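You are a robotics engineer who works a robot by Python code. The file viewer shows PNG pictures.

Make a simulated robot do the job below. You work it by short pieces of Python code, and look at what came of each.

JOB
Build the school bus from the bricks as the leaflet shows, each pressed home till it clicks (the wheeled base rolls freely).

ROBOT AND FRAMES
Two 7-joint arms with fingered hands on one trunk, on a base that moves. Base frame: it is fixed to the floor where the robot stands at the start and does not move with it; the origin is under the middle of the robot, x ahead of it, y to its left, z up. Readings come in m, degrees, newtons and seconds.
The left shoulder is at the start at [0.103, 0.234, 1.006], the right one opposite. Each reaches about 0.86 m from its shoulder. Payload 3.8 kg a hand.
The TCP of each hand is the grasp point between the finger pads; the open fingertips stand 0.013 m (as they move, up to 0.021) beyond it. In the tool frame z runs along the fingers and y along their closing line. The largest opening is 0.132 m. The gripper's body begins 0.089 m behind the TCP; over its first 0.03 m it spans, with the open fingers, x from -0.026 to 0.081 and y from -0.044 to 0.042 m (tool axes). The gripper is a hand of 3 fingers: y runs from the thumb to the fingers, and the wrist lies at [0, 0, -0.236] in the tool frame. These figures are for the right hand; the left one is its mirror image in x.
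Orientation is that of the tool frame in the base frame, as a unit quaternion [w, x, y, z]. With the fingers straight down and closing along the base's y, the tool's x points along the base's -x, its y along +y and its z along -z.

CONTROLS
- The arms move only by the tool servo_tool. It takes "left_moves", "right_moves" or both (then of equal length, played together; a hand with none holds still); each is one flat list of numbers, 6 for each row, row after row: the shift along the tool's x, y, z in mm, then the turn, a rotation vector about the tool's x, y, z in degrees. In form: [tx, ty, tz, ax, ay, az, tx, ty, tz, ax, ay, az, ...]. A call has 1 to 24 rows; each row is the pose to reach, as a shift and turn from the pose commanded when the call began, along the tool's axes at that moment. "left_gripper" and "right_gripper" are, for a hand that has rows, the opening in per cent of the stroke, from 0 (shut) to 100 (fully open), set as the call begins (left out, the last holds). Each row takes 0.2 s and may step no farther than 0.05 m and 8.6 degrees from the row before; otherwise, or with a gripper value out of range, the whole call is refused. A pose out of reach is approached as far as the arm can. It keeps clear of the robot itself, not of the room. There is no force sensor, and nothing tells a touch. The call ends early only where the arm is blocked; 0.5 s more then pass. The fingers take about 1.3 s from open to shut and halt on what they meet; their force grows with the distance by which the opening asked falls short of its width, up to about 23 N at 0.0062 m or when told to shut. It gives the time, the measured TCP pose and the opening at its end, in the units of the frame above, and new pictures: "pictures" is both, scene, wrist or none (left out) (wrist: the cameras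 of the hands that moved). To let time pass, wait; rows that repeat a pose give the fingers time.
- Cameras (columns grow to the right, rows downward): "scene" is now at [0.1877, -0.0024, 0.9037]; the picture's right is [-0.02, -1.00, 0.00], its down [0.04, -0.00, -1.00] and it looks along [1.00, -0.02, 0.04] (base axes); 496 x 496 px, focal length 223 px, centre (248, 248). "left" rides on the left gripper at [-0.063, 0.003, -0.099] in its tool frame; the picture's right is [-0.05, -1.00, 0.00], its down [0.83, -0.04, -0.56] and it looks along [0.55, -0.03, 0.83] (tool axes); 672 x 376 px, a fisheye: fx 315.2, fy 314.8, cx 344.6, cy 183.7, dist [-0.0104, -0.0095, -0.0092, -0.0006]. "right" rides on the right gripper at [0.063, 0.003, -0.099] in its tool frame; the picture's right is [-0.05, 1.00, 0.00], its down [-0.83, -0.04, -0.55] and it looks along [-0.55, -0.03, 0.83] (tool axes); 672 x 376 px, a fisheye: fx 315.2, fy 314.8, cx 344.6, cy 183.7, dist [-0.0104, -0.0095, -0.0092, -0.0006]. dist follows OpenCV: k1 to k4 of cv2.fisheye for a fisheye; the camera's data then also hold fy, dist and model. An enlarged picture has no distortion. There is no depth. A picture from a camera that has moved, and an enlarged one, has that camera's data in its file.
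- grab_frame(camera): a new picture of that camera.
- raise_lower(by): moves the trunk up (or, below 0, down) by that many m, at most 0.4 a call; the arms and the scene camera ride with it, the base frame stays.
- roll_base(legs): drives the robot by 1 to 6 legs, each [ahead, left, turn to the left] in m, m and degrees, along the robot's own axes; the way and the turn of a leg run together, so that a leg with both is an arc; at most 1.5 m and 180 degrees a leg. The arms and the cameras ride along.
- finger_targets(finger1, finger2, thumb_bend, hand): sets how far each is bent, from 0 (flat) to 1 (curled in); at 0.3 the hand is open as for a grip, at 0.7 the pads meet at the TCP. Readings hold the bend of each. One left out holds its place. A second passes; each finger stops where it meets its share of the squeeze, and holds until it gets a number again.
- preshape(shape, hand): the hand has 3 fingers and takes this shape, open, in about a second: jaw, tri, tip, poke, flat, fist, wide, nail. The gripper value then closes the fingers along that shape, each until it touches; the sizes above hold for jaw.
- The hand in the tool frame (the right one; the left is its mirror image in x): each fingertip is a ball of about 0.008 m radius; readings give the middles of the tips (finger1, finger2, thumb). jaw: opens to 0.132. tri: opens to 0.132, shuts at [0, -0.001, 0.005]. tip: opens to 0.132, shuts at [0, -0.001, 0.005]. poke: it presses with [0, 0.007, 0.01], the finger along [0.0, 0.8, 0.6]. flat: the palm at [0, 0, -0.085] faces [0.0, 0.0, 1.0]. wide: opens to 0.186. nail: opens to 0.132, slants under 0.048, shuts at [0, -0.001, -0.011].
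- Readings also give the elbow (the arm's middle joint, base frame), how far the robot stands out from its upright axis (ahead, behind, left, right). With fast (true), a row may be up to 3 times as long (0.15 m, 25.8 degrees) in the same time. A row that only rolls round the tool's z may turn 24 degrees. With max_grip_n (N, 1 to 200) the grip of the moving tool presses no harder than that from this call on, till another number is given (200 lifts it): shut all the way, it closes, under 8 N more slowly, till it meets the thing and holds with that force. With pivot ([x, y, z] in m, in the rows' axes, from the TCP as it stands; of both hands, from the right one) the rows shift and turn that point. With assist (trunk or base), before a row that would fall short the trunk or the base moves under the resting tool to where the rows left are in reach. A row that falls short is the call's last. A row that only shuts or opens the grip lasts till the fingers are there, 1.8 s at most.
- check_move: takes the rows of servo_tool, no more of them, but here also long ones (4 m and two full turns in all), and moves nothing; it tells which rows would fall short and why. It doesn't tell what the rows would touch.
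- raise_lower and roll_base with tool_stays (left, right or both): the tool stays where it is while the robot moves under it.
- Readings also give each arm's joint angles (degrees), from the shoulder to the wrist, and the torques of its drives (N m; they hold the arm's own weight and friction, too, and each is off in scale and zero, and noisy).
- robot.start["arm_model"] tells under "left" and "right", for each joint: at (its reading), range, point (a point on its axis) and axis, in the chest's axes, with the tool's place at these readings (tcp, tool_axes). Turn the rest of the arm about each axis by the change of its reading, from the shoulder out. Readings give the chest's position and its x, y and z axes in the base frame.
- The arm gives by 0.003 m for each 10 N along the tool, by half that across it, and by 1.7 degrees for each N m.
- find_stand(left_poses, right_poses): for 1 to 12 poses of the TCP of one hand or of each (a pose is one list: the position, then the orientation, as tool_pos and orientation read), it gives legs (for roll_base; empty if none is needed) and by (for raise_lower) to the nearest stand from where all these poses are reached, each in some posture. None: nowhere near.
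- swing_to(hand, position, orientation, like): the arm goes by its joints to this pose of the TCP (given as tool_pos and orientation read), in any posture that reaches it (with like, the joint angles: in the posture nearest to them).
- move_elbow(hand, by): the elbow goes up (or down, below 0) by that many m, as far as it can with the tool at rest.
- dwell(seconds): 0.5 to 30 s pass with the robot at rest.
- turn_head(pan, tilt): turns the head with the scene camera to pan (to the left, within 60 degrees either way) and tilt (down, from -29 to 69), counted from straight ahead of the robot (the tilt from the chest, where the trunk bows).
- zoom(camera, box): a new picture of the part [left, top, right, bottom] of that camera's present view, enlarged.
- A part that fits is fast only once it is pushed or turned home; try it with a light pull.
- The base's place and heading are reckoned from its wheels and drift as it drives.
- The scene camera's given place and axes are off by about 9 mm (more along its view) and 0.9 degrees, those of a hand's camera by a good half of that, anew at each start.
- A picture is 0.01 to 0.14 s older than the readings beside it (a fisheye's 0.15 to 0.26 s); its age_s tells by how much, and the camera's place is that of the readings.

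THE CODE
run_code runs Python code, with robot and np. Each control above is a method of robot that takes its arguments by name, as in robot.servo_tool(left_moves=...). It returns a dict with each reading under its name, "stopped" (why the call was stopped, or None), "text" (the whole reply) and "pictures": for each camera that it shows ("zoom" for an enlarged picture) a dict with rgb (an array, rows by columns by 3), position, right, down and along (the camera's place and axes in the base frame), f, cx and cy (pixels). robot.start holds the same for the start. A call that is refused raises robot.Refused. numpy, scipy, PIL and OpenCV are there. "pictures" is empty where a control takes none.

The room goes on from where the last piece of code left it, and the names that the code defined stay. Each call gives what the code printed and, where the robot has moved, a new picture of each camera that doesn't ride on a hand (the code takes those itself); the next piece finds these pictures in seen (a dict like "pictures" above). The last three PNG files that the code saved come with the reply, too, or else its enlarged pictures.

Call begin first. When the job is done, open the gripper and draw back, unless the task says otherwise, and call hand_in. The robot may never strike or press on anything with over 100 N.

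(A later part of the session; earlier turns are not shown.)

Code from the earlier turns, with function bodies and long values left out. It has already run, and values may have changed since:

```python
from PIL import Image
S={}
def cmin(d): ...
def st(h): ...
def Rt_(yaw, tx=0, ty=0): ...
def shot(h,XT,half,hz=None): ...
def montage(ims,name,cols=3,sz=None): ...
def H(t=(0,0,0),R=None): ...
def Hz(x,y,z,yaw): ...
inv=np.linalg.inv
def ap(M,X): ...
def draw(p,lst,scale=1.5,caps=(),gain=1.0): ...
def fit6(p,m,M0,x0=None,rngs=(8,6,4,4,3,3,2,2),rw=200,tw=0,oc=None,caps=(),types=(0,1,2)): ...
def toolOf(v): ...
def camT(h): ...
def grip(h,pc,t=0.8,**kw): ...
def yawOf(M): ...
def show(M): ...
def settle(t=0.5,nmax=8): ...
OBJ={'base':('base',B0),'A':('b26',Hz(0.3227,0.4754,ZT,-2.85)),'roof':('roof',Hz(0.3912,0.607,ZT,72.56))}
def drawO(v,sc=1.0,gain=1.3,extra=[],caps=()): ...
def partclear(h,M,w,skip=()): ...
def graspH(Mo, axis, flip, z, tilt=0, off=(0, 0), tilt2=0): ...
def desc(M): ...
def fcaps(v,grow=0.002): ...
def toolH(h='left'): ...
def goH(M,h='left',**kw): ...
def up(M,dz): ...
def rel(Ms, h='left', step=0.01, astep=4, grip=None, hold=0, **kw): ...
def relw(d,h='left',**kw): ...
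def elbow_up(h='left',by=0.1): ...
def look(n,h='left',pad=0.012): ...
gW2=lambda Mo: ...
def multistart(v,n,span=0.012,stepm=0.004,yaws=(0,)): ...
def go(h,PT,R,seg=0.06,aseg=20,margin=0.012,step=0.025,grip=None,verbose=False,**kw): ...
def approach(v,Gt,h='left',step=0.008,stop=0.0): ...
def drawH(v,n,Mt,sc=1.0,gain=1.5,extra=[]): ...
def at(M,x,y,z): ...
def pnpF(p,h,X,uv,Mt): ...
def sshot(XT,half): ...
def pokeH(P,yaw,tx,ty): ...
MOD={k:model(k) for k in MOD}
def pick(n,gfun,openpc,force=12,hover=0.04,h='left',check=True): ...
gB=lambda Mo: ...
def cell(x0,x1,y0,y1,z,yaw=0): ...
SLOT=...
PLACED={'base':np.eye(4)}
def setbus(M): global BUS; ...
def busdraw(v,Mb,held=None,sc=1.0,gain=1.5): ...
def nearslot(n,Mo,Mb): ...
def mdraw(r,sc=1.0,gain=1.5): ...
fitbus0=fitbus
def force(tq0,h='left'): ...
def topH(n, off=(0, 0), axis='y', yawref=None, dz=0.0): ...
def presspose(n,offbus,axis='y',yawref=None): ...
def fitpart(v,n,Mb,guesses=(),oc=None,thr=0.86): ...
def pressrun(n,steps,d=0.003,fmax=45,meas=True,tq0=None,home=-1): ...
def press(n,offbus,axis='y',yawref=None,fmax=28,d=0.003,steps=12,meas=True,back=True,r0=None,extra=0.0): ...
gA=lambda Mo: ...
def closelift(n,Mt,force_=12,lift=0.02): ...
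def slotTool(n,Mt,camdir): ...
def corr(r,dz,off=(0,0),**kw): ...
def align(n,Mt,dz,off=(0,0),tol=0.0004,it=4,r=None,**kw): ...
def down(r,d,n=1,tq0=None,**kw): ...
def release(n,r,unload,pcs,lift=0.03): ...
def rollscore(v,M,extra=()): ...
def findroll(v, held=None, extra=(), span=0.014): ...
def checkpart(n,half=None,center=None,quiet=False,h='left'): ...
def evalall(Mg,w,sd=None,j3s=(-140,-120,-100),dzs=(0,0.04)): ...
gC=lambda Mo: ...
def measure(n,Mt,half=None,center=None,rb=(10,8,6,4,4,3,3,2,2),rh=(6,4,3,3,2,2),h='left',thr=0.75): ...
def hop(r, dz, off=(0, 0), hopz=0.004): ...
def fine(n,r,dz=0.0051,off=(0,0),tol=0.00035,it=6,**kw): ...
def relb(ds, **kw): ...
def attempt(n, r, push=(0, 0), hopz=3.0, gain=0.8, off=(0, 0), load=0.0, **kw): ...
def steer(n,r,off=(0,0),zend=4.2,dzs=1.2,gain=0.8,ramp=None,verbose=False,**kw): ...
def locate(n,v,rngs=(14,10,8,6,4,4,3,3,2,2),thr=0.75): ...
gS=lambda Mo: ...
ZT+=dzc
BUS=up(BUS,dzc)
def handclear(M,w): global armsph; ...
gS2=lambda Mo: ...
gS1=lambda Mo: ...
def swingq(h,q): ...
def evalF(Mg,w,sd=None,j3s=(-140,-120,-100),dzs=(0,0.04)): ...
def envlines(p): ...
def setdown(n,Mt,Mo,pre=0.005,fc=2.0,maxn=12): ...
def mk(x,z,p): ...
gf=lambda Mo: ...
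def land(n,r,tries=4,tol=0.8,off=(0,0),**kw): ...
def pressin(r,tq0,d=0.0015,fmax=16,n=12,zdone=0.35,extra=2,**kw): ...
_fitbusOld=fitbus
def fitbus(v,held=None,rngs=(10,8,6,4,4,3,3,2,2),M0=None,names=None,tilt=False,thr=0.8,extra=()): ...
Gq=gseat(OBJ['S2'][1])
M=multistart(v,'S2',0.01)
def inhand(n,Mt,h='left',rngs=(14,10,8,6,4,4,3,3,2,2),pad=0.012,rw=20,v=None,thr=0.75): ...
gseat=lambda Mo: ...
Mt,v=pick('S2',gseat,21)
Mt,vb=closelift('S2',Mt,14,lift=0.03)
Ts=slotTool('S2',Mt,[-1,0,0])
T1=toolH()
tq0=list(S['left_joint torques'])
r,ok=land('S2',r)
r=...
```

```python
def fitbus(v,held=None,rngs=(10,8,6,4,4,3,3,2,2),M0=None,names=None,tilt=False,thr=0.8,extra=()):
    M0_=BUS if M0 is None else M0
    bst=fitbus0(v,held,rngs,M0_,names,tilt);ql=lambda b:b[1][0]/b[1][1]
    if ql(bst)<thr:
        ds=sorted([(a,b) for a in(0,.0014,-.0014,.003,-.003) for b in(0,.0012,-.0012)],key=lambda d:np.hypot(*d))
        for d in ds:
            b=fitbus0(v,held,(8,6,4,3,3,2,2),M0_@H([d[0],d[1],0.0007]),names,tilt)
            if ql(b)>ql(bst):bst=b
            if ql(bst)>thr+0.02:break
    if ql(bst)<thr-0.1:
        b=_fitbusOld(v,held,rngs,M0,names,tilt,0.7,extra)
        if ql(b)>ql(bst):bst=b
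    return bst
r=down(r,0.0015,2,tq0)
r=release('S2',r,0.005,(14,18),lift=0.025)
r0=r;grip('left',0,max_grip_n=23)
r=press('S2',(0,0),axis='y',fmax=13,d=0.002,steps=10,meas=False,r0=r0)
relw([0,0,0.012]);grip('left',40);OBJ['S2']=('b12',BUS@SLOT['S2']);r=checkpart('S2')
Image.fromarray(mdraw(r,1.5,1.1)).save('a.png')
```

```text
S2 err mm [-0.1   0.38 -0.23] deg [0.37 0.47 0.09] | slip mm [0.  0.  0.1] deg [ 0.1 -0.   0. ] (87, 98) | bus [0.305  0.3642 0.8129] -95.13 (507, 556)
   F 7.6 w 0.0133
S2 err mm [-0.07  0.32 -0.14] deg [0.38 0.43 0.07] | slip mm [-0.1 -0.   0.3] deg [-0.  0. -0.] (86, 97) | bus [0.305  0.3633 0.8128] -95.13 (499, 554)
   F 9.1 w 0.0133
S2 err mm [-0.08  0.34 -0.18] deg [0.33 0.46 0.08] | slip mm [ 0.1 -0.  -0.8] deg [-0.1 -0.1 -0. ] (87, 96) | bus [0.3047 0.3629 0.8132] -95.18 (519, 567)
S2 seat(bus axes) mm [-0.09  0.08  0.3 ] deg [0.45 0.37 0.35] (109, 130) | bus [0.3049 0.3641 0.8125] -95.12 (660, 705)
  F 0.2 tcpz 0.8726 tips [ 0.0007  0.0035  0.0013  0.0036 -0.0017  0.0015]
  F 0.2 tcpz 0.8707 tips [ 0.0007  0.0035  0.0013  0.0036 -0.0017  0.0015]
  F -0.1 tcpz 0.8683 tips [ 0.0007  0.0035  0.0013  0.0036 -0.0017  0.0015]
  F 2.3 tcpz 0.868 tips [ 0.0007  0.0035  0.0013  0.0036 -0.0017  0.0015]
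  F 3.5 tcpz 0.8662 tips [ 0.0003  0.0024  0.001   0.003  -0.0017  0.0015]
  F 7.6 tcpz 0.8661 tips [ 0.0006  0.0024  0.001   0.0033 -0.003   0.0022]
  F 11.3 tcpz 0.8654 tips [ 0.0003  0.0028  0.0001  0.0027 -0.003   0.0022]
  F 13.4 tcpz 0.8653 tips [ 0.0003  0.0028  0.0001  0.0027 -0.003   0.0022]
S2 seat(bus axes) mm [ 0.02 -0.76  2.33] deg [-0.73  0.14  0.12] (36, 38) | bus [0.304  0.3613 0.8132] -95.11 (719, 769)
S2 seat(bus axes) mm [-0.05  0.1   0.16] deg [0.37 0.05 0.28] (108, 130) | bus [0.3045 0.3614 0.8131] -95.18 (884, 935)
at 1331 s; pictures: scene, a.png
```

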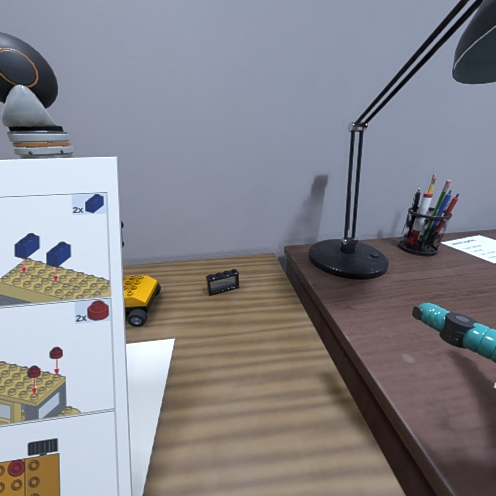

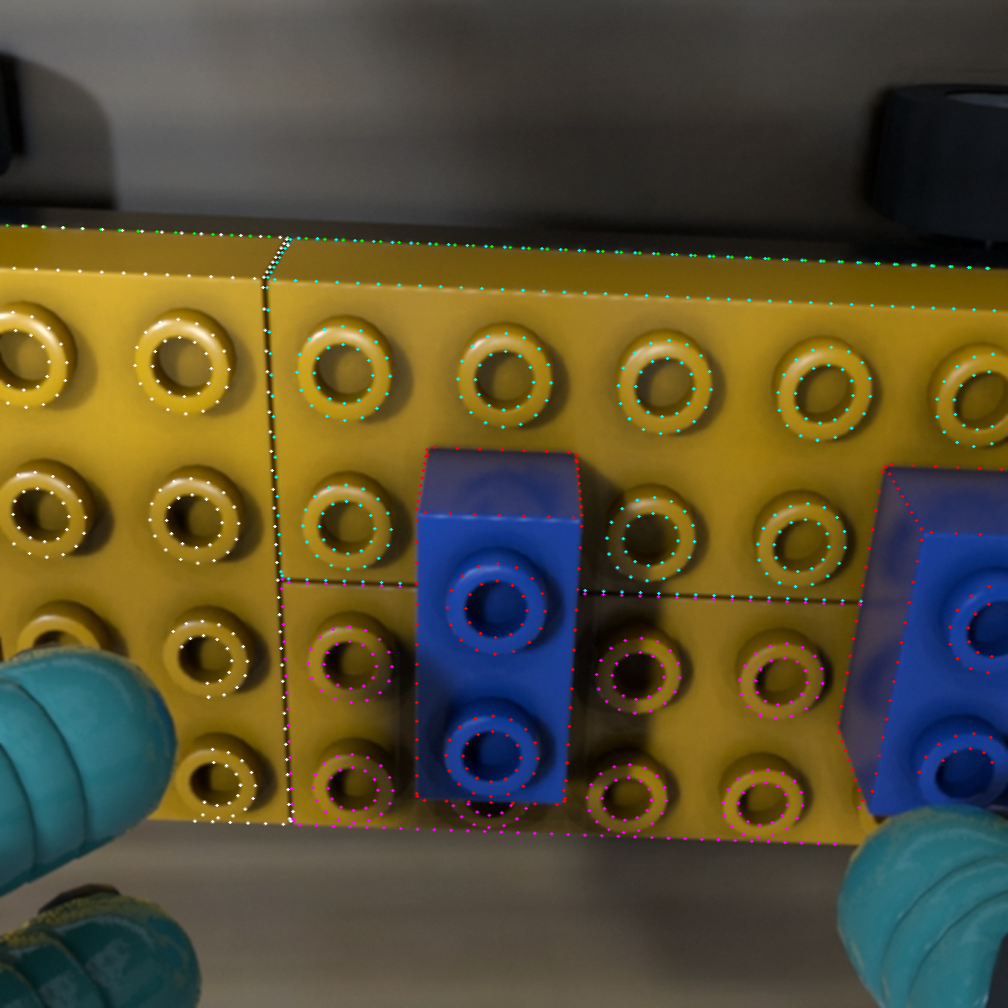

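```python
PLACED['S2']=inv(r['Mb'])@r['L'];setbus(BUS)
print(MOD['win6']['h'],MOD['win6']['a'],MOD['win6']['b'])
gwin=lambda Mo,f=-1:graspH(Mo,'y',f,0.0358,0,tilt2=-1.5*1)
for f in(1,-1):
    Gq=gwin(OBJ['W1'][1],f);print(desc(Gq),cmin(partclear('left',Gq,0.03,['W1'])),evalF(Gq,0.03))
    print(ap(inv(OBJ['W1'][1])@Gq,np.array([[-0.012,0.014,0.0052],[0.012,0.014,0.0052],[0,-0.014,0.004]])).round(4).tolist())
Mt_=inv(gwin(np.eye(4)))
for n in('W1','W2'):
    Ts=slotTool(n,Mt_,[0,-1,0]);print(n,desc(Ts),evalF(Ts,0.03))
print(show(OBJ['W2'][1]))
```

```text
0.0382 0.0478 0.0078000000000000005
p [0.3081 0.589  0.8209] z [-0.03  0.   -1.  ] cam side [ 0.18  0.98 -0.  ] ('R1', 0.02) [(-140, (0.056, 'leaf'), [103, 85, -140, 85, 122, -44, -172]), (-120, (0.049, 'leaf'), [90, 90, -120, 85, 113, -50, -168]), (-100, (0.038, 'left'), [76, 92, -100, 85, 106, -56, -165])]
[[0.012, 0.014, 0.036], [-0.012, 0.014, 0.036], [0.0, -0.014, 0.0364]]
p [0.3078 0.5891 0.8209] z [ 0.03 -0.   -1.  ] cam side [-0.18 -0.98 -0.  ] ('R1', 0.021) [(-140, (0.049, 'leaf'), [104, 88, -140, 88, 119, -41, 11]), (-120, (0.042, 'left'), [90, 92, -120, 88, 110, -47, 15]), (-100, (0.032, 'left'), [75, 94, -100, 89, 104, -52, 17])]
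[[-0.012, -0.014, 0.036], [0.012, -0.014, 0.036], [0.0, 0.014, 0.0364]]
W1 p [0.2834 0.3955 0.8717] z [ 0.03 -0.   -1.  ] cam side [-0.09 -1.   -0.  ] [(-140, (0.052, 'leaf'), [119, 72, -140, 104, 109, -43, 52]), (-120, (0.052, 'leaf'), [106, 79, -120, 105, 100, -54, 55]), (-100, (0.052, 'leaf'), [91, 82, -100, 105, 94, -62, 56])]
W2 p [0.3312 0.3911 0.8717] z [ 0.03 -0.   -1.  ] cam side [-0.09 -1.   -0.  ] [(-140, (0.091, 'back'), [116, 67, -140, 92, 120, -44, 40]), (-120, (0.092, 'back'), [105, 73, -120, 92, 107, -54, 46]), (-100, (0.088, 'leaf'), [91, 76, -100, 93, 99, -63, 48])]
xyz [0.3944 0.7351 0.7801] yaw -0.20 tilt(zaxis) [0. 0.]
at 1331 s; pictures: none, as the robot has not moved
```

```python
gwin=lambda Mo:graspH(Mo,'y',-1,0.0358,0,off=(-0.006,0),tilt2=-1.5)
Gq=gwin(OBJ['W1'][1]);print(desc(Gq))
T1=toolH();ok=goH(at(T1,0.315,0.42,0.93));grip('left',21,max_grip_n=12)
ok=ok and goH(at(Gq,0.32,0.52,0.92));elbow_up()
ok=ok and goH(up(Gq,0.04),step=0.015);settle();st('left')
if ok:
    Mt,v=pick('W1',gwin,21);print(ap(inv(Mt),np.array(S['left_fingertips'])).round(4).tolist())
    montage([draw(v,[(MOD['win6'],inv(camT('left'))@Mt)],1.5,gain=1.2)],'a.png')
```

```text
p [0.3068 0.5832 0.8209] z [ 0.03 -0.   -1.  ] cam side [-0.18 -0.98 -0.  ]
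left T [0.3216 0.5218 0.9196] z [ 0.024 -0.006 -1.   ] yaw -100.0 elb [0.084 0.634 1.314] w 0.0286 q [120.4, 88.2, -139.8, 93.3, 114.9, -55.1, 21.4] ('left', 0.079)
left T [0.3064 0.5853 0.8603] z [ 0.029 -0.002 -1.   ] yaw -100.0 elb [0.069 0.668 1.266] w 0.0289 q [102.9, 97.1, -125.1, 93.1, 107.9, -52.7, 16.7] ('left', 0.042)
W1 xyz [0.3047 0.5884 0.7799] yaw 79.64 tilt(zaxis) [0. 0.] shift mm [-3.3 -0.7 -0.2] [(305, 324)]
parts ('R1', 0.023)
left T [0.3058 0.5814 0.8217] z [ 0.03  -0.003 -1.   ] yaw -100.5 elb [0.083 0.661 1.249] w 0.0289 q [97.7, 94.6, -124.1, 92.4, 107.6, -47.1, 17.1] ('leaf', 0.041)
W1 xyz [0.3048 0.5893 0.781 ] yaw 79.56 tilt(zaxis) [0. 0.] shift mm [0.2 0.9 0.9] [(288, 320)]
err in tool mm [ 0.52 -1.73 -0.29] [ 0.07 -0.17 -0.09]
W1 xyz [0.3049 0.5877 0.7798] yaw 79.57 tilt(zaxis) [0. 0.] shift mm [ 0.2 -0.7 -0.3] [(298, 321)]
err in tool mm [-0.32  0.25 -0.19]
[[-0.0175, -0.0214, 0.0364], [0.0069, -0.022, 0.0366], [-0.0063, 0.023, 0.0355]]
at 1350 s; pictures: scene, a.png
```

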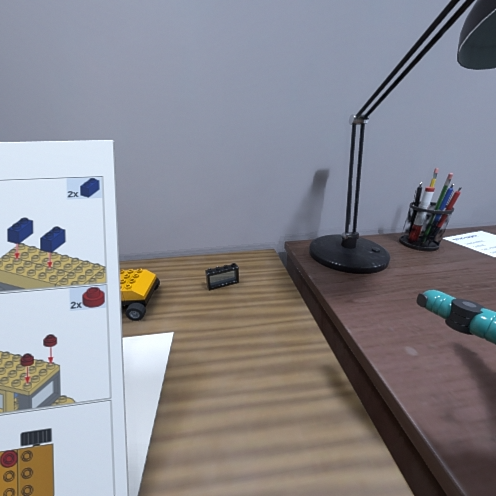

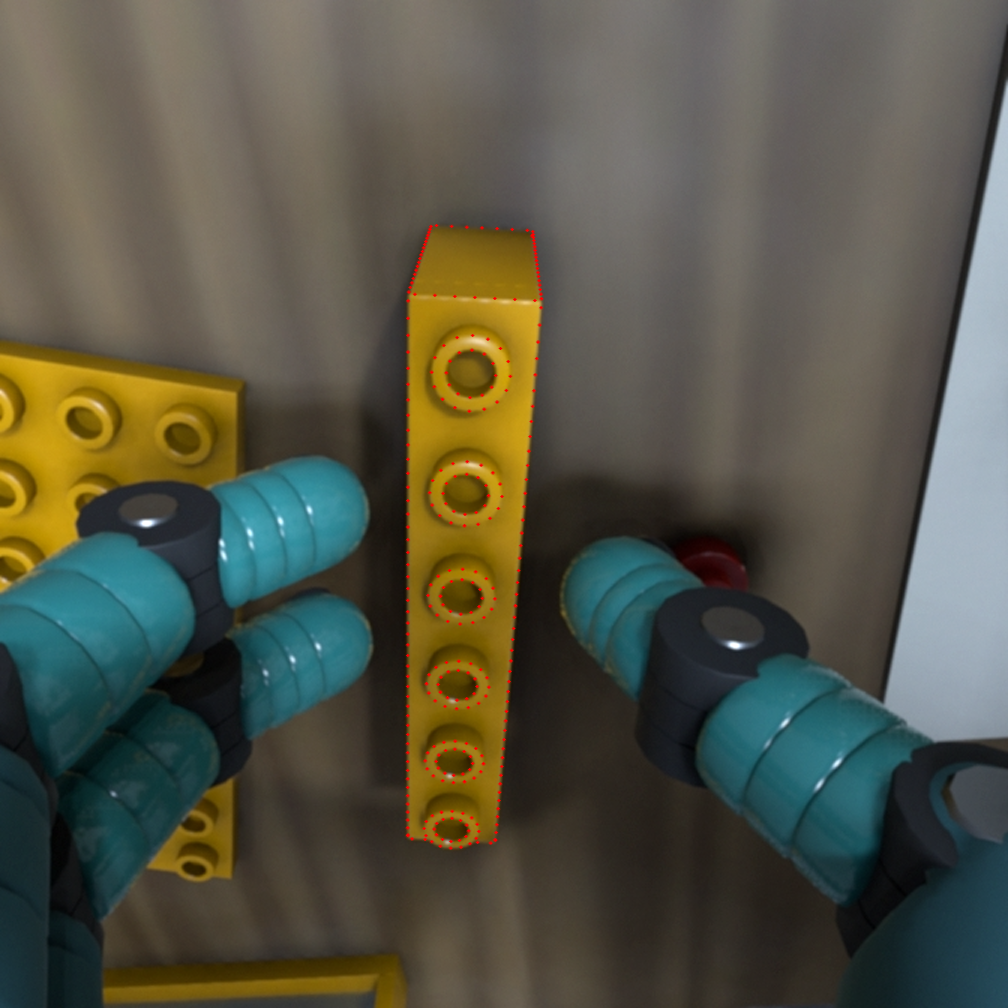

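```python
Mt,vb=closelift('W1',Mt,12,lift=0.02)
montage([draw(vb,[(MOD['win6'],inv(camT('left'))@Mt)],1.5,gain=1.2)],'a.png')
```

```text
width 0.0136
inhand W1 d mm [0.5  1.48 0.41] deg [ 1.43 -0.47  0.7 ] (285, 296) | world xyz [0.3036 0.5884 0.7802] yaw 80.25 tilt(zaxis) [ 1.33 -0.71]
inhand W1 d mm [-0.08 -0.04  0.05] deg [-0.05  0.08 -0.02] (283, 295) | world xyz [0.3045 0.5883 0.8026] yaw 80.27 tilt(zaxis) [ 1.24 -0.63]
width 0.0135 tips in part [[-0.0182, -0.0136, 0.0358], [0.0053, -0.0144, 0.0359], [-0.0061, 0.0139, 0.0363]]
at 1355 s; pictures: scene, a.png
```

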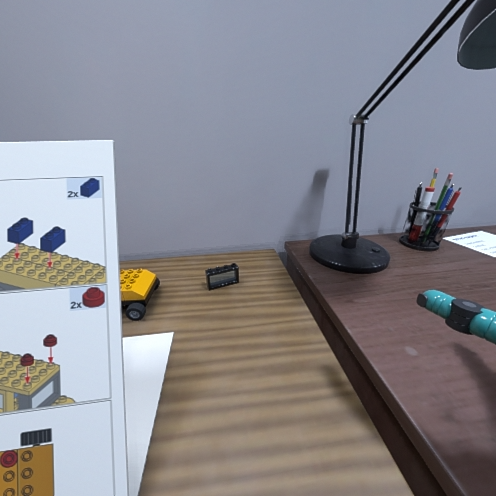

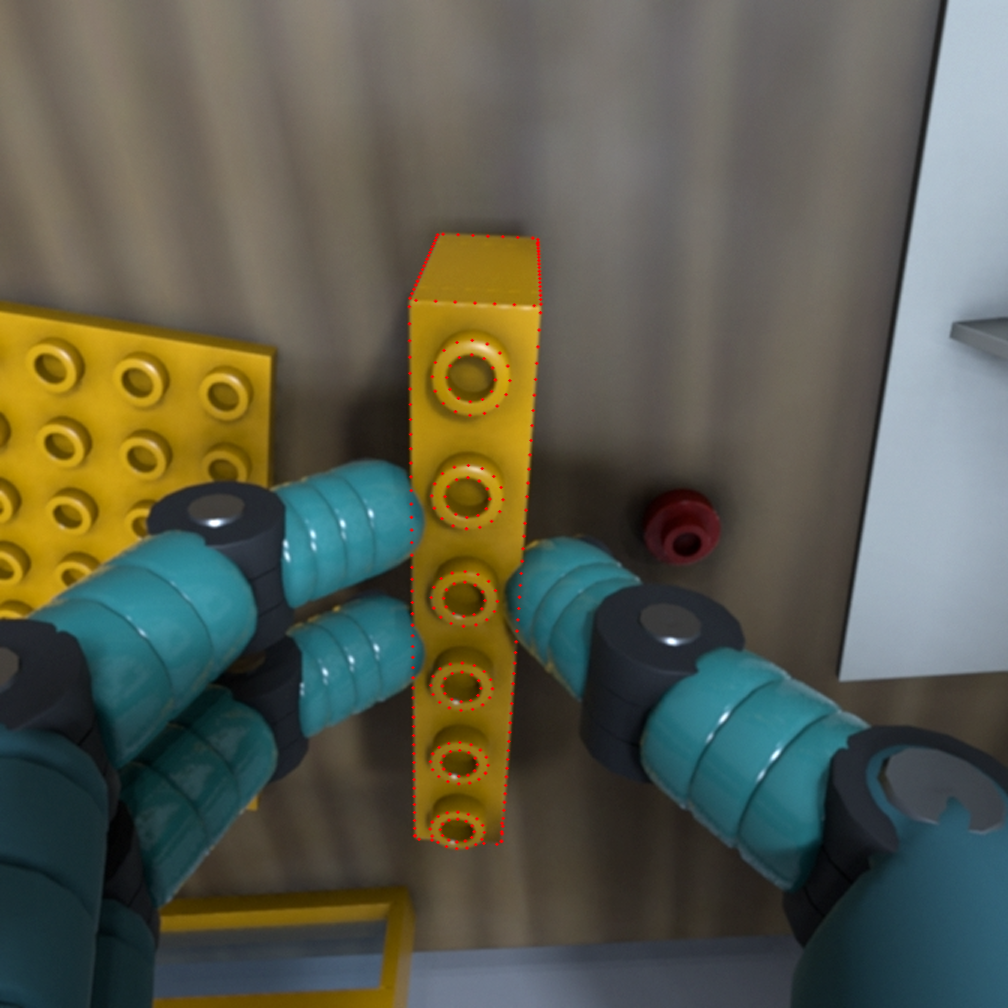

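```python
Ts=slotTool('W1',Mt,[0,-1,0]);T1=toolH();Yb=BUS[:3,1]
ok=goH(at(T1,0.315,0.57,0.94),step=0.015);elbow_up()
ok=ok and goH(at(Ts,0.295,0.42,0.94),step=0.02) and goH(H(-0.002*Yb)@up(Ts,0.036),step=0.01);settle();st('left')
r=measure('W1',Mt)
r=align('W1',r['Mt'],0.030,off=(0,-0.002),tol=0.0008,it=2,r=r)
Image.fromarray(mdraw(r,1.5,1.1)).save('a.png')
```

```text
left T [0.3141 0.5672 0.9402] z [ 0.025 -0.01  -1.   ] yaw -100.5 elb [0.05  0.67  1.294] w 0.0127 q [126.6, 99.4, -137.7, 94.2, 109.9, -63.3, 16.7] ('left', 0.042)
left T [0.2796 0.3906 0.9075] z [ 0.057 -0.016 -0.998] yaw -95.6 elb [0.113 0.607 1.291] w 0.0127 q [118.7, 85.0, -124.1, 111.7, 99.8, -56.6, 56.9] ('leaf', 0.043)
W1 err mm [-0.84 -3.97 34.76] deg [ 1.18 -0.46 -0.45] | slip mm [-0.5 -0.2 -0.2] deg [-0.7  0.6 -0.4] (258, 293) | bus [0.3051 0.362  0.8123] -94.85 (860, 935)
W1 err mm [ 0.25 -1.81 30.02] deg [-0.18 -0.16  0.31] | slip mm [-0.2 -0.1  0.1] deg [-0.2  0.1  0. ] (267, 293) | bus [0.3031 0.3608 0.8123] -95.24 (814, 877)
at 1369 s; pictures: scene, a.png
```

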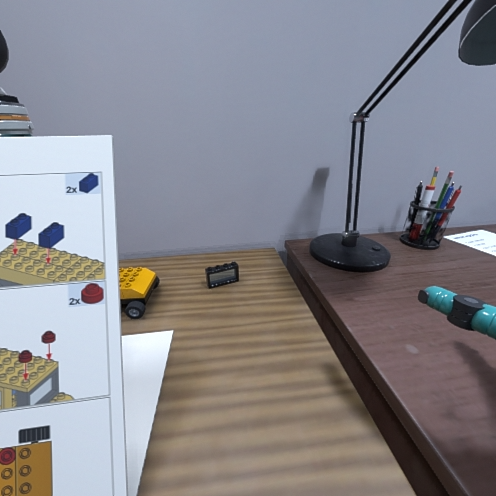

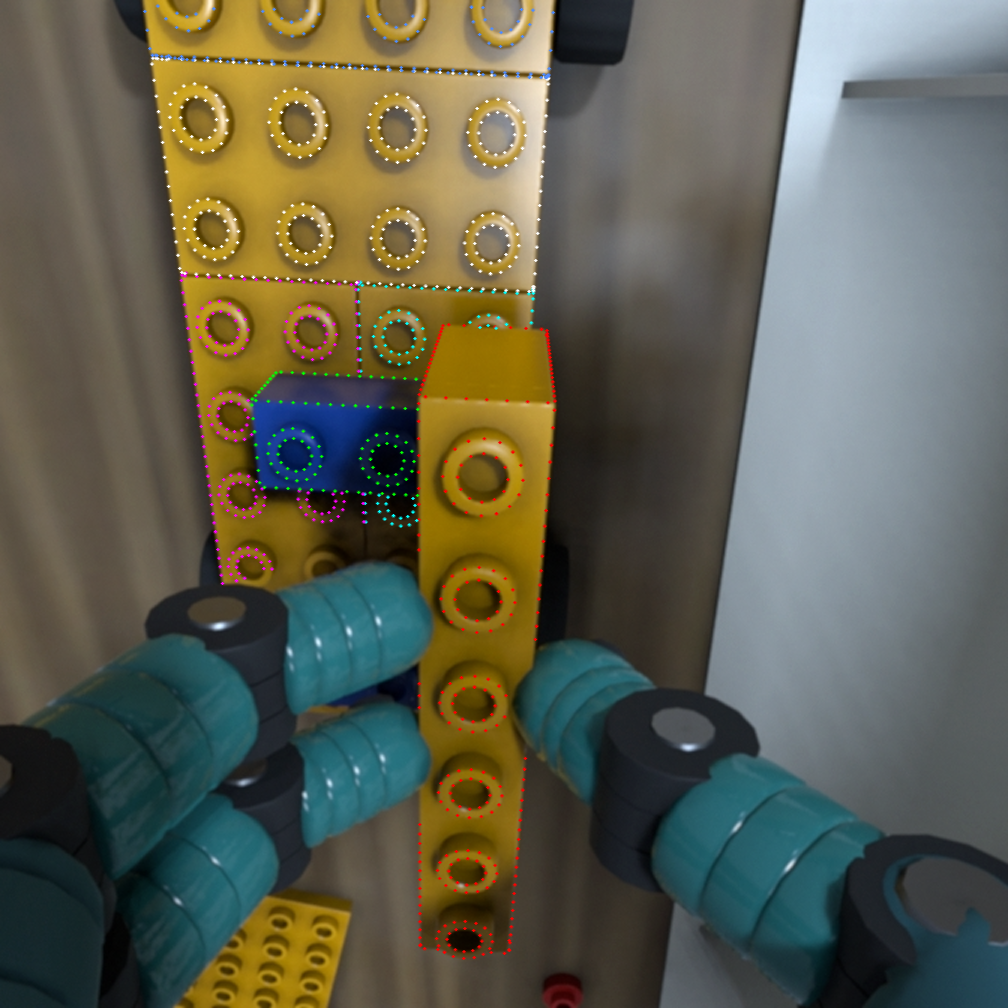

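```python
relb([[-0.2,0,-6]],step=0.003);settle();r=measure('W1',r['Mt'])
e=r['e']*1000;relb([[-e[0],-1.8-e[1],-2],[-e[0],-1.8-e[1],-(e[2]-14)]],step=0.003);settle();r=measure('W1',r['Mt']);tq0=list(S['left_joint torques'])
if np.degrees(np.abs(r['e'][3:])).max()>0.55: corr(r,0.013,(0,-0.0016),step=0.003);r=measure('W1',r['Mt'])
r,ok=land('W1',r,ramp=(0,-1.3));print(ok)
if ok: r=down(r,0.001,3,tq0)
Image.fromarray(mdraw(r,1.5,1.1)).save('a.png')
```

```text
W1 err mm [-1.32 -1.81 24.78] deg [-0.14  0.51  0.5 ] | slip mm [0.4 0.1 0. ] deg [ 0.  -0.6  0.2] (261, 294) | bus [0.3043 0.3617 0.8126] -95.17 (784, 856)
W1 err mm [ 0.32 -1.79 12.02] deg [-0.17  0.52  0.54] | slip mm [0. 0. 0.] deg [ 0. -0.  0.] (263, 294) | bus [0.3042 0.3609 0.8122] -95.28 (720, 790)
(0.3 -1.8 12.0) (-0.8 -1.7 10.9) (0.8 -0.8 9.6) (-0.6 -0.7 7.4) (0.5 0.0 6.4) (-0.8 -0.7 4.8) (0.6 -0.1 5.0) (0.5 -0.1 5.0) (0.3 -0.2 4.0)
W1 err mm [ 0.3  -0.2   3.97] deg [-0.65 -0.16  0.08] | slip mm [-0.2  0.2 -0. ] deg [ 0.3  0.3 -0.3] (252, 293) | bus [0.3044 0.3615 0.8128] -95.28 (690, 752)
True
W1 err mm [ 0.34 -0.21  3.79] deg [-1.99 -0.16  0.05] | slip mm [-0.   0.7  0.3] deg [ 1.3  0.  -0. ] (259, 296) | bus [0.3044 0.3612 0.813 ] -95.19 (676, 750)
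   F 1.8 w 0.0128
W1 err mm [ 0.56 -0.08  3.93] deg [-1.65 -0.26  0.04] | slip mm [-0.2 -0.2  0.3] deg [-0.3  0.1 -0. ] (263, 295) | bus [0.3044 0.3618 0.8124] -95.16 (688, 750)
   F 2.7 w 0.0129
W1 err mm [ 0.7  -0.01  3.93] deg [-1.85 -0.3   0.03] | slip mm [-0.1  0.1  0.4] deg [0.2 0.  0. ] (260, 297) | bus [0.3043 0.3615 0.8123] -95.24 (675, 751)
   F 4.4 w 0.0134
at 1389 s; pictures: scene, a.png
```

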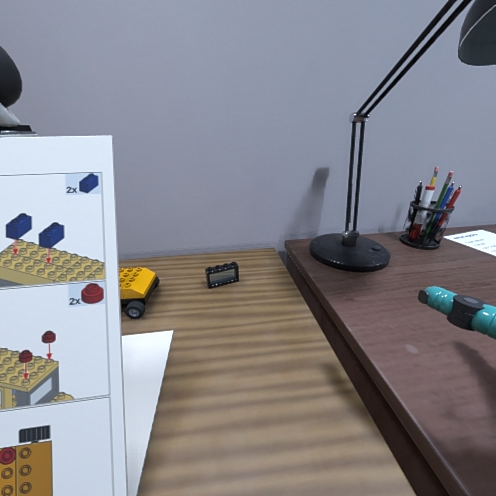

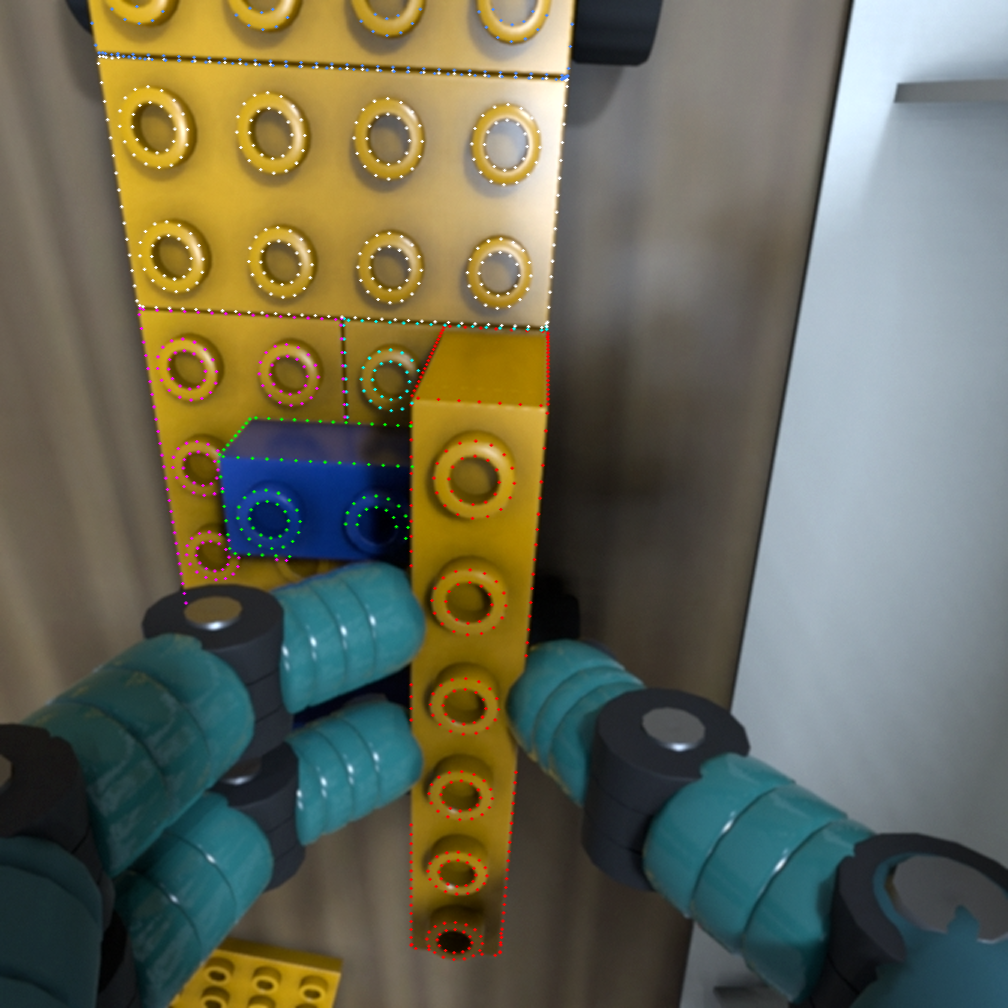

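```python
grip('left',0,max_grip_n=18)
relb([[-0.3,-1.2,0]],step=0.001);settle();r=measure('W1',r['Mt']);print(force(tq0),ap(inv(r['Mt']),np.array(S['left_fingertips'])).round(4).tolist())
r=down(r,0.001,2,tq0);print(ap(inv(r['Mt']),np.array(S['left_fingertips'])).round(4).tolist())
```

```text
W1 err mm [ 0.29 -0.18  3.52] deg [-0.85 -0.03  0.06] | slip mm [ 0.4 -0.6 -0. ] deg [-0.9 -0.3  0.1] (260, 291) | bus [0.3042 0.3621 0.8128] -95.21 (678, 757)
5.1 [[-0.0178, -0.0129, 0.036], [0.0068, -0.0137, 0.0345], [-0.0049, 0.013, 0.0359]]
W1 err mm [ 0.33 -0.21  3.41] deg [-1.44 -0.07  0.05] | slip mm [-0.   0.4  0.2] deg [ 0.6  0.  -0. ] (257, 296) | bus [0.3044 0.3608 0.8128] -95.2 (685, 748)
   F 6.7 w 0.0134
W1 err mm [ 0.35 -0.21  3.33] deg [-1.72 -0.05  0.04] | slip mm [0.  0.1 0.1] deg [ 0.3 -0.   0. ] (261, 296) | bus [0.3046 0.3604 0.8125] -95.2 (680, 751)
   F 7.6 w 0.0135
[[-0.0177, -0.0129, 0.0358], [0.0069, -0.0137, 0.0344], [-0.0049, 0.013, 0.0353]]
at 1395 s; pictures: scene, 2356_zoom.png, 2360_zoom.png, 2364_zoom.png
```

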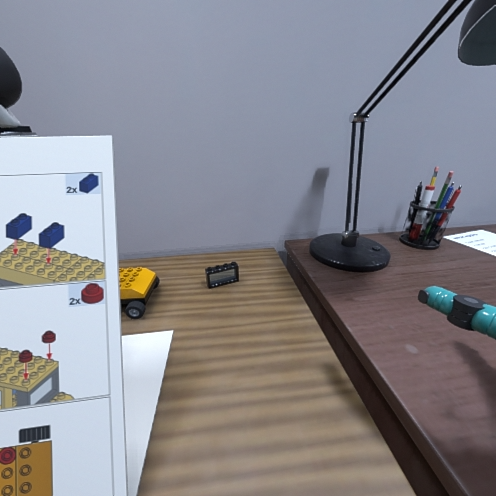

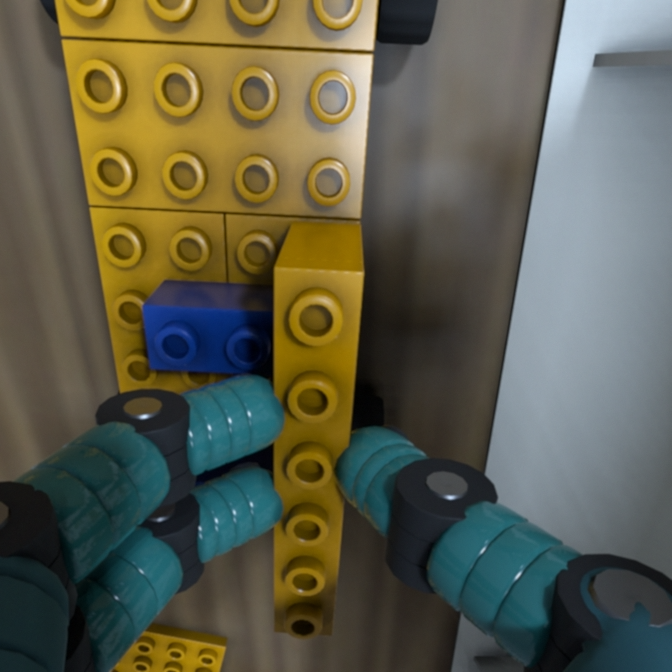

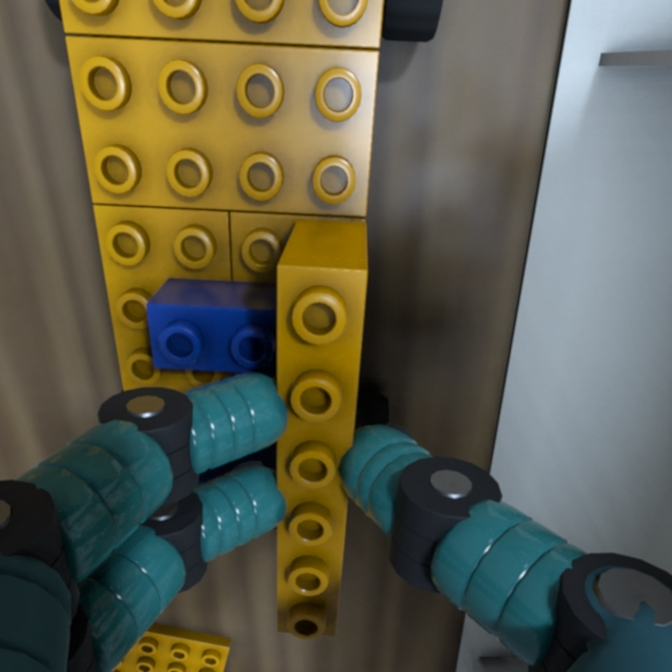

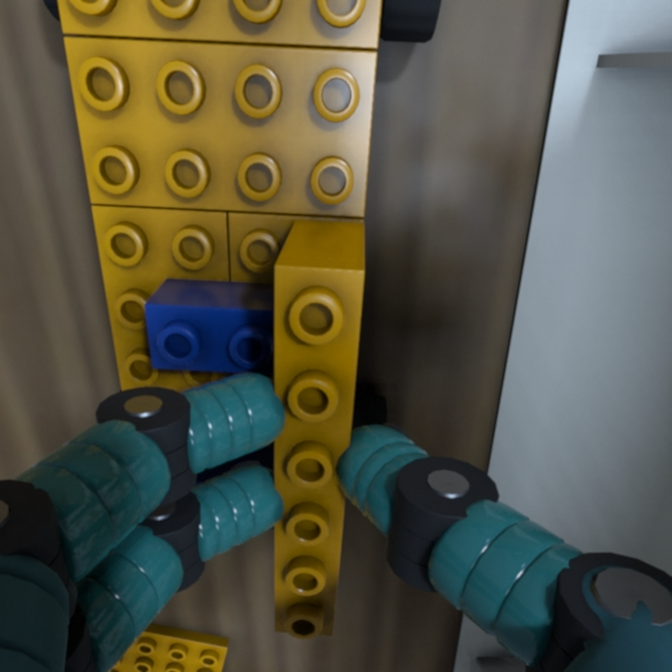

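```python
def pressup(r,tq0,fmax=18,n=12,d=1.3,hz=36,zmin=0.0333,extra=1,**kw):
    k=0;tot=0
    for i in range(n):
        a=r['e'][3:];cy=np.clip(a[0]*hz*0.8,-1,1);cx=0 if not kw.get('xlean') else np.clip(-a[1]*hz*0.8,-1,1)
        if kw.get('xlean'): cy=0
        relb([[cx,cy,-d]],step=0.001);settle();r=measure(r['n'],r['Mt'],rb=(6,4,3,2,2));tot+=d/1000
        tz=ap(inv(r['Mt']),np.array(S['left_fingertips']))[:,2];F=force(tq0);print('   F',F,'tipz',(tz*1000).round(1))
        if r['e'][2]<0.0004: k+=1
        if k>extra or F>fmax or tz.min()<zmin: break
    return r,tot
r,tot=pressup(r,tq0,fmax=19)
Image.fromarray(mdraw(r,1.5,1.1)).save('a.png')
```

```text
W1 err mm [ 0.51 -0.3   3.35] deg [-0.57 -0.11  0.04] | slip mm [-0.1 -0.6  0.6] deg [-1.1  0.   0. ] (262, 295) | bus [0.3043 0.3604 0.8121] -95.17 (681, 750)
   F 11.2 tipz [35.  33.6 35. ]
W1 err mm [ 0.38 -0.22  3.2 ] deg [0.45 0.06 0.04] | slip mm [ 0.2 -0.6  0.2] deg [-0.9 -0.2 -0. ] (264, 295) | bus [0.3038 0.3604 0.8119] -95.15 (681, 751)
   F 13.8 tipz [34.7 34.  35. ]
W1 err mm [ 0.44 -0.26  3.14] deg [0.02 0.1  0.08] | slip mm [0.  0.3 0.1] deg [ 0.4 -0.1  0. ] (263, 296) | bus [0.3039 0.3616 0.8121] -95.17 (685, 749)
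   F 13.7 tipz [34.7 34.  34.8]
W1 err mm [-0.07 -0.29  1.65] deg [-0.25  1.89  0.11] | slip mm [ 1.4  0.1 -0. ] deg [ 0.2 -1.8  0. ] (260, 296) | bus [0.3046 0.3614 0.8122] -95.17 (682, 753)
   F 13.1 tipz [35.3 33.9 35. ]
W1 err mm [-0.   -0.32  1.72] deg [-0.3   1.84  0.09] | slip mm [-0.1  0.1  0.3] deg [ 0.1  0.1 -0. ] (262, 296) | bus [0.3051 0.3609 0.8124] -95.18 (658, 731)
   F 15.2 tipz [35.  33.6 34.6]
W1 err mm [ 0.56 -0.51  0.75] deg [-0.66 -0.16  0.03] | slip mm [-1.6  0.2  0.3] deg [ 0.3  2.  -0.1] (260, 297) | bus [0.3041 0.3612 0.8124] -95.21 (639, 712)
   F 15.3 tipz [34.2 33.7 34.1]
W1 err mm [ 0.57 -0.52  0.57] deg [-0.67 -0.38  0.04] | slip mm [-0.1 -0.1  0.2] deg [ 0.1  0.1 -0. ] (261, 298) | bus [0.304  0.3606 0.8125] -95.2 (659, 734)
   F 18.1 tipz [33.9 33.5 33.4]
W1 err mm [ 0.52 -0.48  0.44] deg [-0.56 -0.38  0.02] | slip mm [ 0.  -0.1  0.4] deg [ 0. -0.  0.] (259, 298) | bus [0.305  0.3592 0.812 ] -95.18 (654, 735)
   F 19.5 tipz [33.5 33.1 33. ]
at 1408 s; pictures: scene, a.png
```

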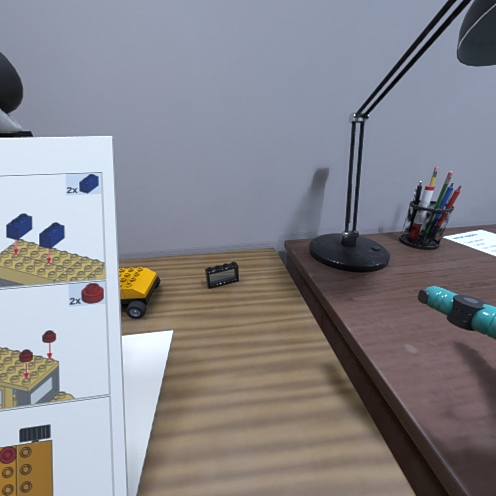

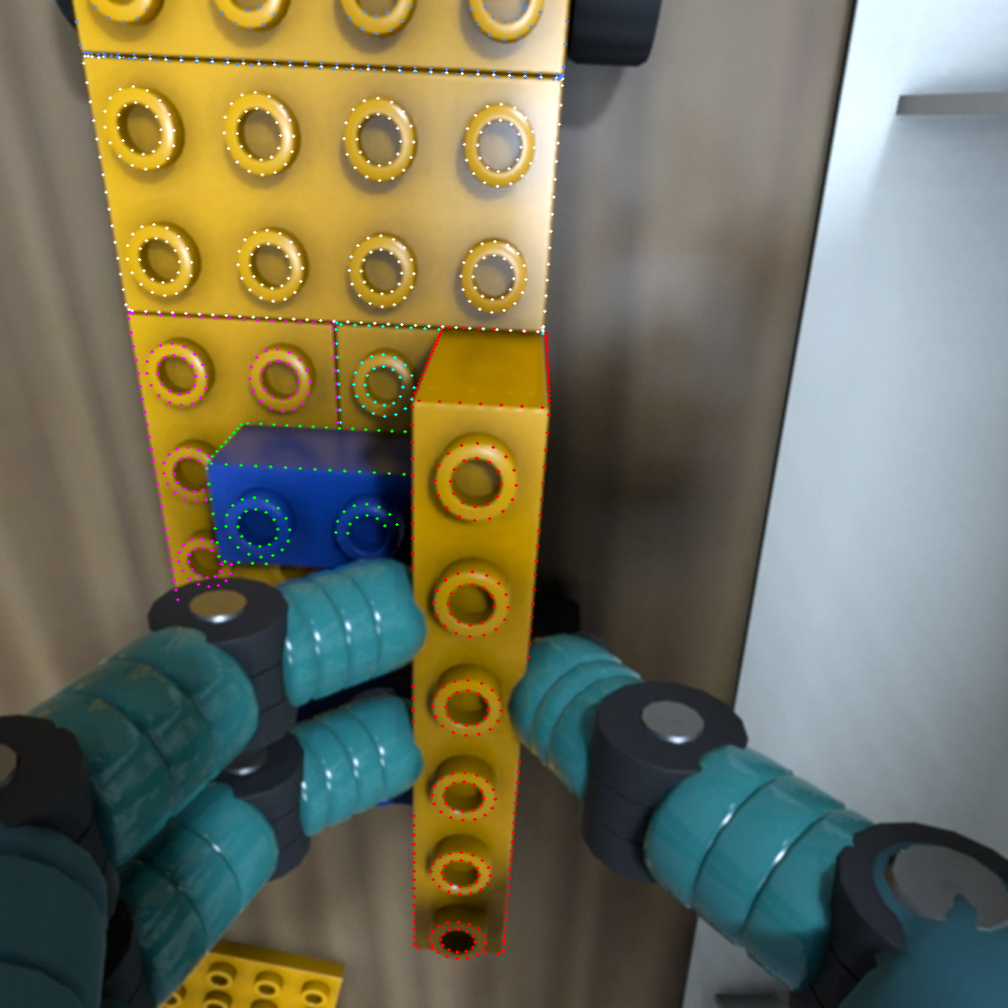

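```python
relb([[0,1.2,5.5]],step=0.0015);settle();print(force(tq0))
r=release('W1',r,0.002,(14,18),lift=0.022)
Image.fromarray(mdraw(r,1.5,1.1)).save('a.png')
```

```text
10.2
W1 err mm [ 0.58 -0.46  0.62] deg [-0.58 -0.36  0.04] | slip mm [-0.1 -0.2 -1.1] deg [-0.3  0.2 -0.1] (261, 297) | bus [0.3038 0.3608 0.8119] -95.26 (660, 735)
W1 seat(bus axes) mm [ 0.65 -0.53  0.67] deg [-0.62 -0.46 -0.  ] (278, 319) | bus [0.3043 0.3603 0.8124] -95.15 (719, 787)
at 1420 s; pictures: scene, a.png
```

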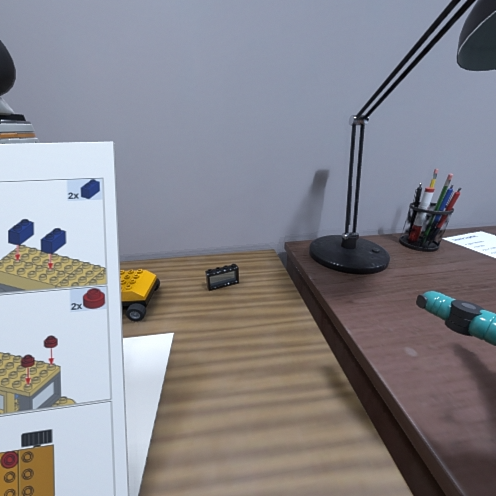

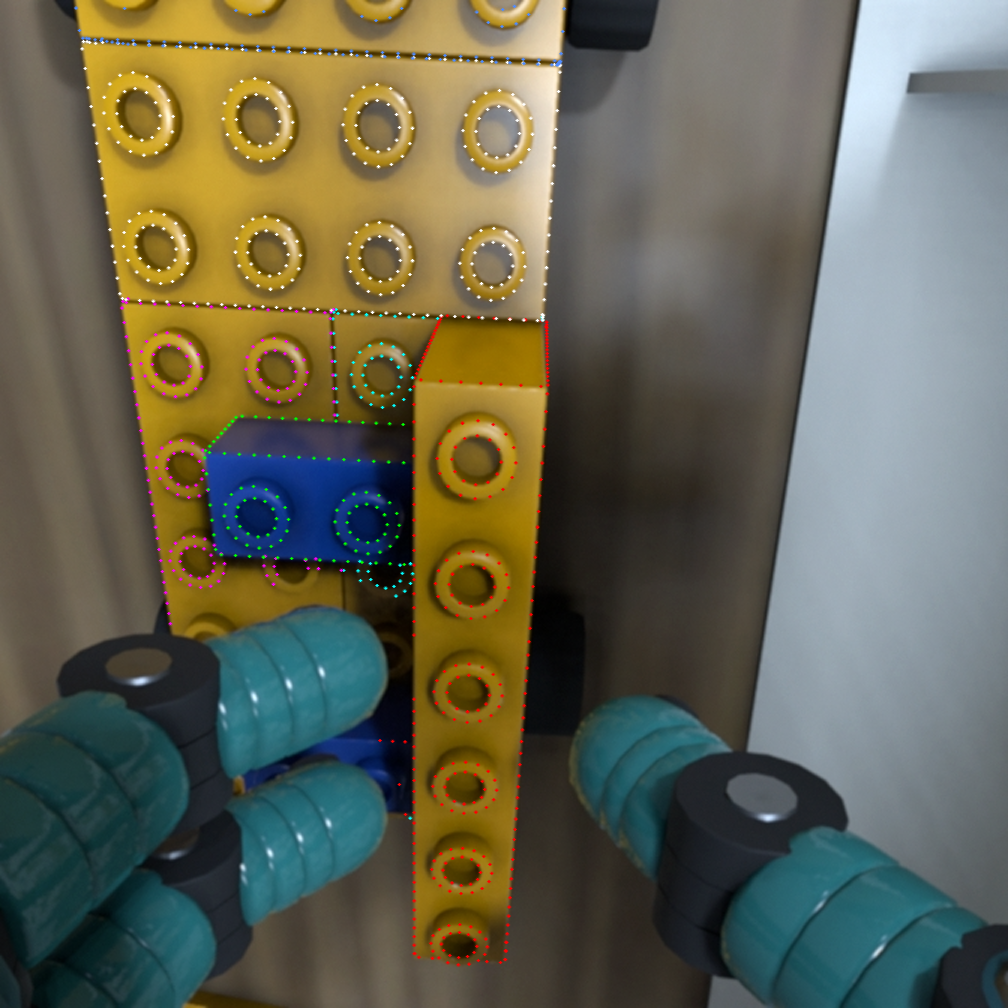

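```python
def pressat(n,offbus,fmax=22,d=0.002,axis='y',r0=None,steps=14,yawref=None):
    # fingertips shut; press down on the studs of part n at the given offset
    v=shot('left',BUS[:3,3]+[0,0,0.03],0.075,0.02);Mb,qb=fitbus(v);Mk=Mb.copy();Mk[2,3]=BUS[2,3];setbus(Mk)
    Tp=up(presspose(n,offbus,axis,yawref),Mb[2,3]-BUS[2,3]);T0=toolOf(v);dz=max(0.010,T0[2,3]-Tp[2,3])
    rel([inv(T0)@up(Tp,dz),inv(T0)@up(Tp,0.009)],step=0.008);settle()
    v=shot('left',BUS[:3,3]+[0,0,0.03],0.075,0.02);Mb,qb=fitbus(v);Mk=Mb.copy();Mk[2,3]=BUS[2,3];setbus(Mk)
    Tp=up(presspose(n,offbus,axis,yawref),Mb[2,3]-BUS[2,3]);E=inv(toolOf(v))@up(Tp,0.005);print('corr',(E[:3,3]*1000).round(1),qb)
    rel(H(E[:3,3]),step=0.002);settle();tq0=list(S['left_joint torques']);tot=0;log=[]
    for i in range(steps):
        relw([0,0,-d],step=0.0015);settle();F=force(tq0);tot+=d;log.append((F,round((toolH()[2,3]-Tp[2,3])*1000,1)))
        if F>fmax or S.get('stopped'): break
    print(log,np.array(S['left_fingertips'])[:,1:].ravel())
    relw([0,0,tot+0.006],step=0.003);settle()
PLACED['W1']=inv(r['Mb'])@r['L'];setbus(BUS)
grip('left',0,max_grip_n=23)
pressat('W1',(0.024,0));pressat('W1',(-0.024,0))
relw([0,0,0.005]);grip('left',30);r=checkpart('W1')
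Image.fromarray(mdraw(r,1.5,1.1)).save('a.png')
```

```text
corr [-1.  -0.7  4.3] (910, 1007)
[(-0.0, np.float64(3.8)), (0.1, np.float64(2.2)), (-0.1, np.float64(-1.4)), (3.9, np.float64(-1.1)), (8.0, np.float64(-0.5)), (11.3, np.float64(-0.6)), (15.0, np.float64(-0.8)), (20.8, np.float64(-2.0)), (23.0, np.float64(-1.5))] [-0.0004  0.0028 -0.0004  0.0034 -0.0013  0.0014]
corr [ 1.1 -2.   5.2] (1209, 1356)
[(-0.1, np.float64(1.7)), (-0.4, np.float64(1.3)), (3.7, np.float64(-2.1)), (6.9, np.float64(-1.3)), (8.7, np.float64(-1.4)), (12.1, np.float64(-2.3)), (15.6, np.float64(-2.4)), (19.0, np.float64(-2.3)), (20.6, np.float64(-1.7)), (24.7, np.float64(-1.9))] [ 0.0013  0.0022 -0.0001  0.0026 -0.0013  0.0014]
W1 seat(bus axes) mm [0.17 0.21 0.38] deg [ 0.4  -0.06  0.02] (265, 287) | bus [0.3049 0.3603 0.8121] -95.22 (713, 843)
at 1476 s; pictures: scene, a.png
```

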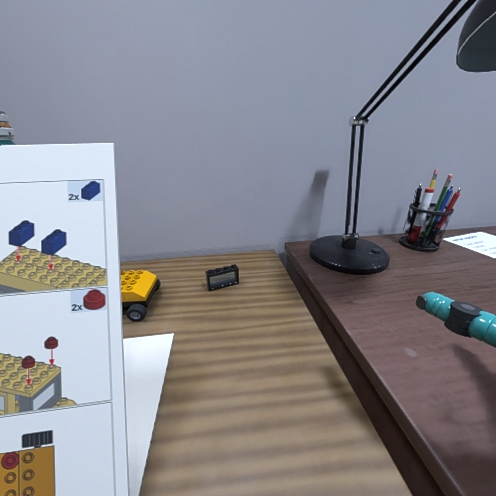

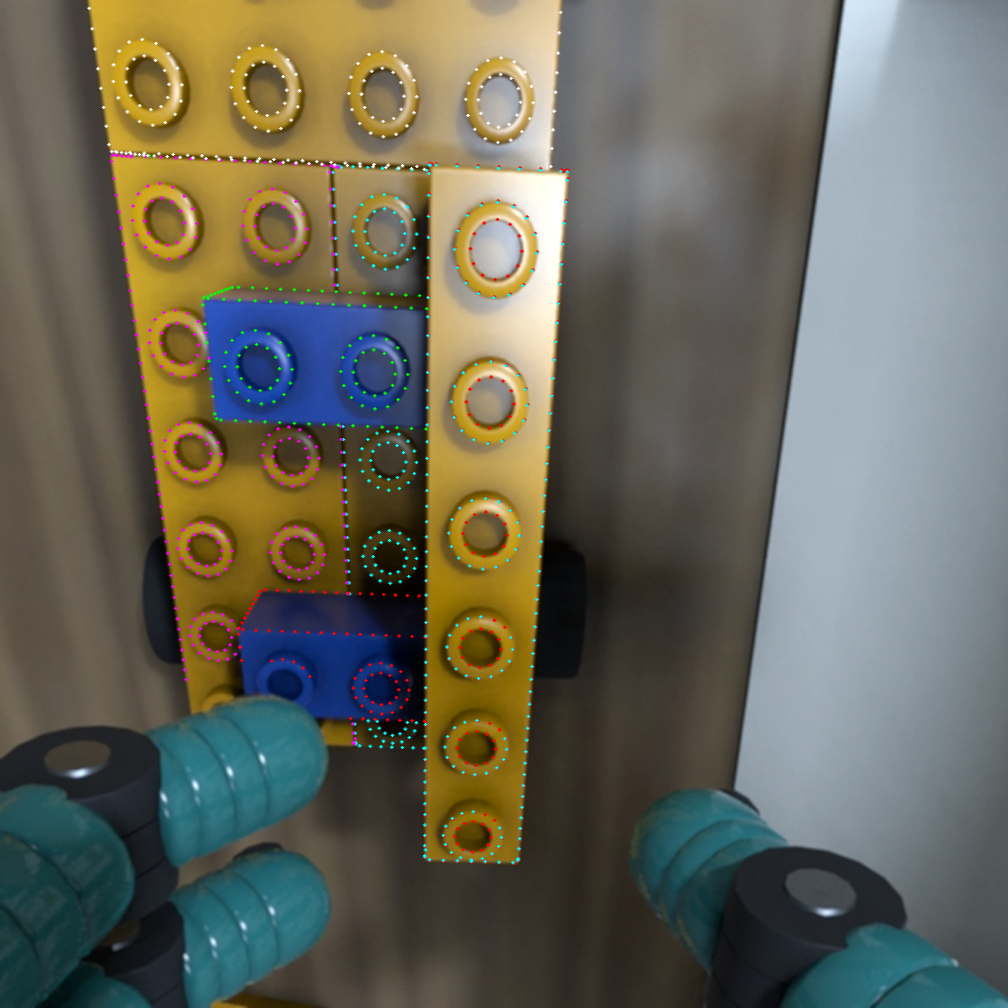

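```python
T1=toolH();grip('left',70)
ok=goH(at(T1,0.32,0.40,0.97));elbow_up()
R=Rt_(-5,-18,0)
ok=ok and go('left',[0.33,0.40,0.96],Rt_(-50)) and go('left',[0.335,0.395,0.935],R) and go('left',[0.335,0.395,0.90],R,step=0.015);settle();st('left');print(cmin(partclear('left',toolH(),S['left_width'])))
v=shot('left',ap(BUS,np.array([[-0.032,-0.005,0.03]]))[0],0.062,0.02)
Mb,qb=fitbus(v);print(show(Mb),qb)
montage([np.clip(v['rgb']*1.2,0,255).astype(np.uint8)],'a.png',1,1300)
Image.fromarray(busdraw(v,Mb,None,1.8,1.2)).save('b.png')
```

```text
left T [0.3219 0.399  0.9709] z [ 0.001  0.002 -1.   ] yaw -95.4 elb [0.114 0.559 1.351] w 0.0899 q [134.1, 74.9, -142.5, 96.3, 122.9, -58.2, 38.1] ('leaf', 0.074)
left T [0.336  0.3951 0.9003] z [-0.31   0.005 -0.951] yaw -5.0 elb [0.171 0.525 1.253] w 0.0899 q [108.3, 67.5, -120.2, 71.4, 130.4, -77.4, 115.9] ('back', 0.024)
('W1', 0.033)
xyz [0.3056 0.3598 0.8119] yaw -95.20 tilt(zaxis) [0. 0.] (1303, 1577)
at 1490 s; pictures: scene, a.png, b.png
```

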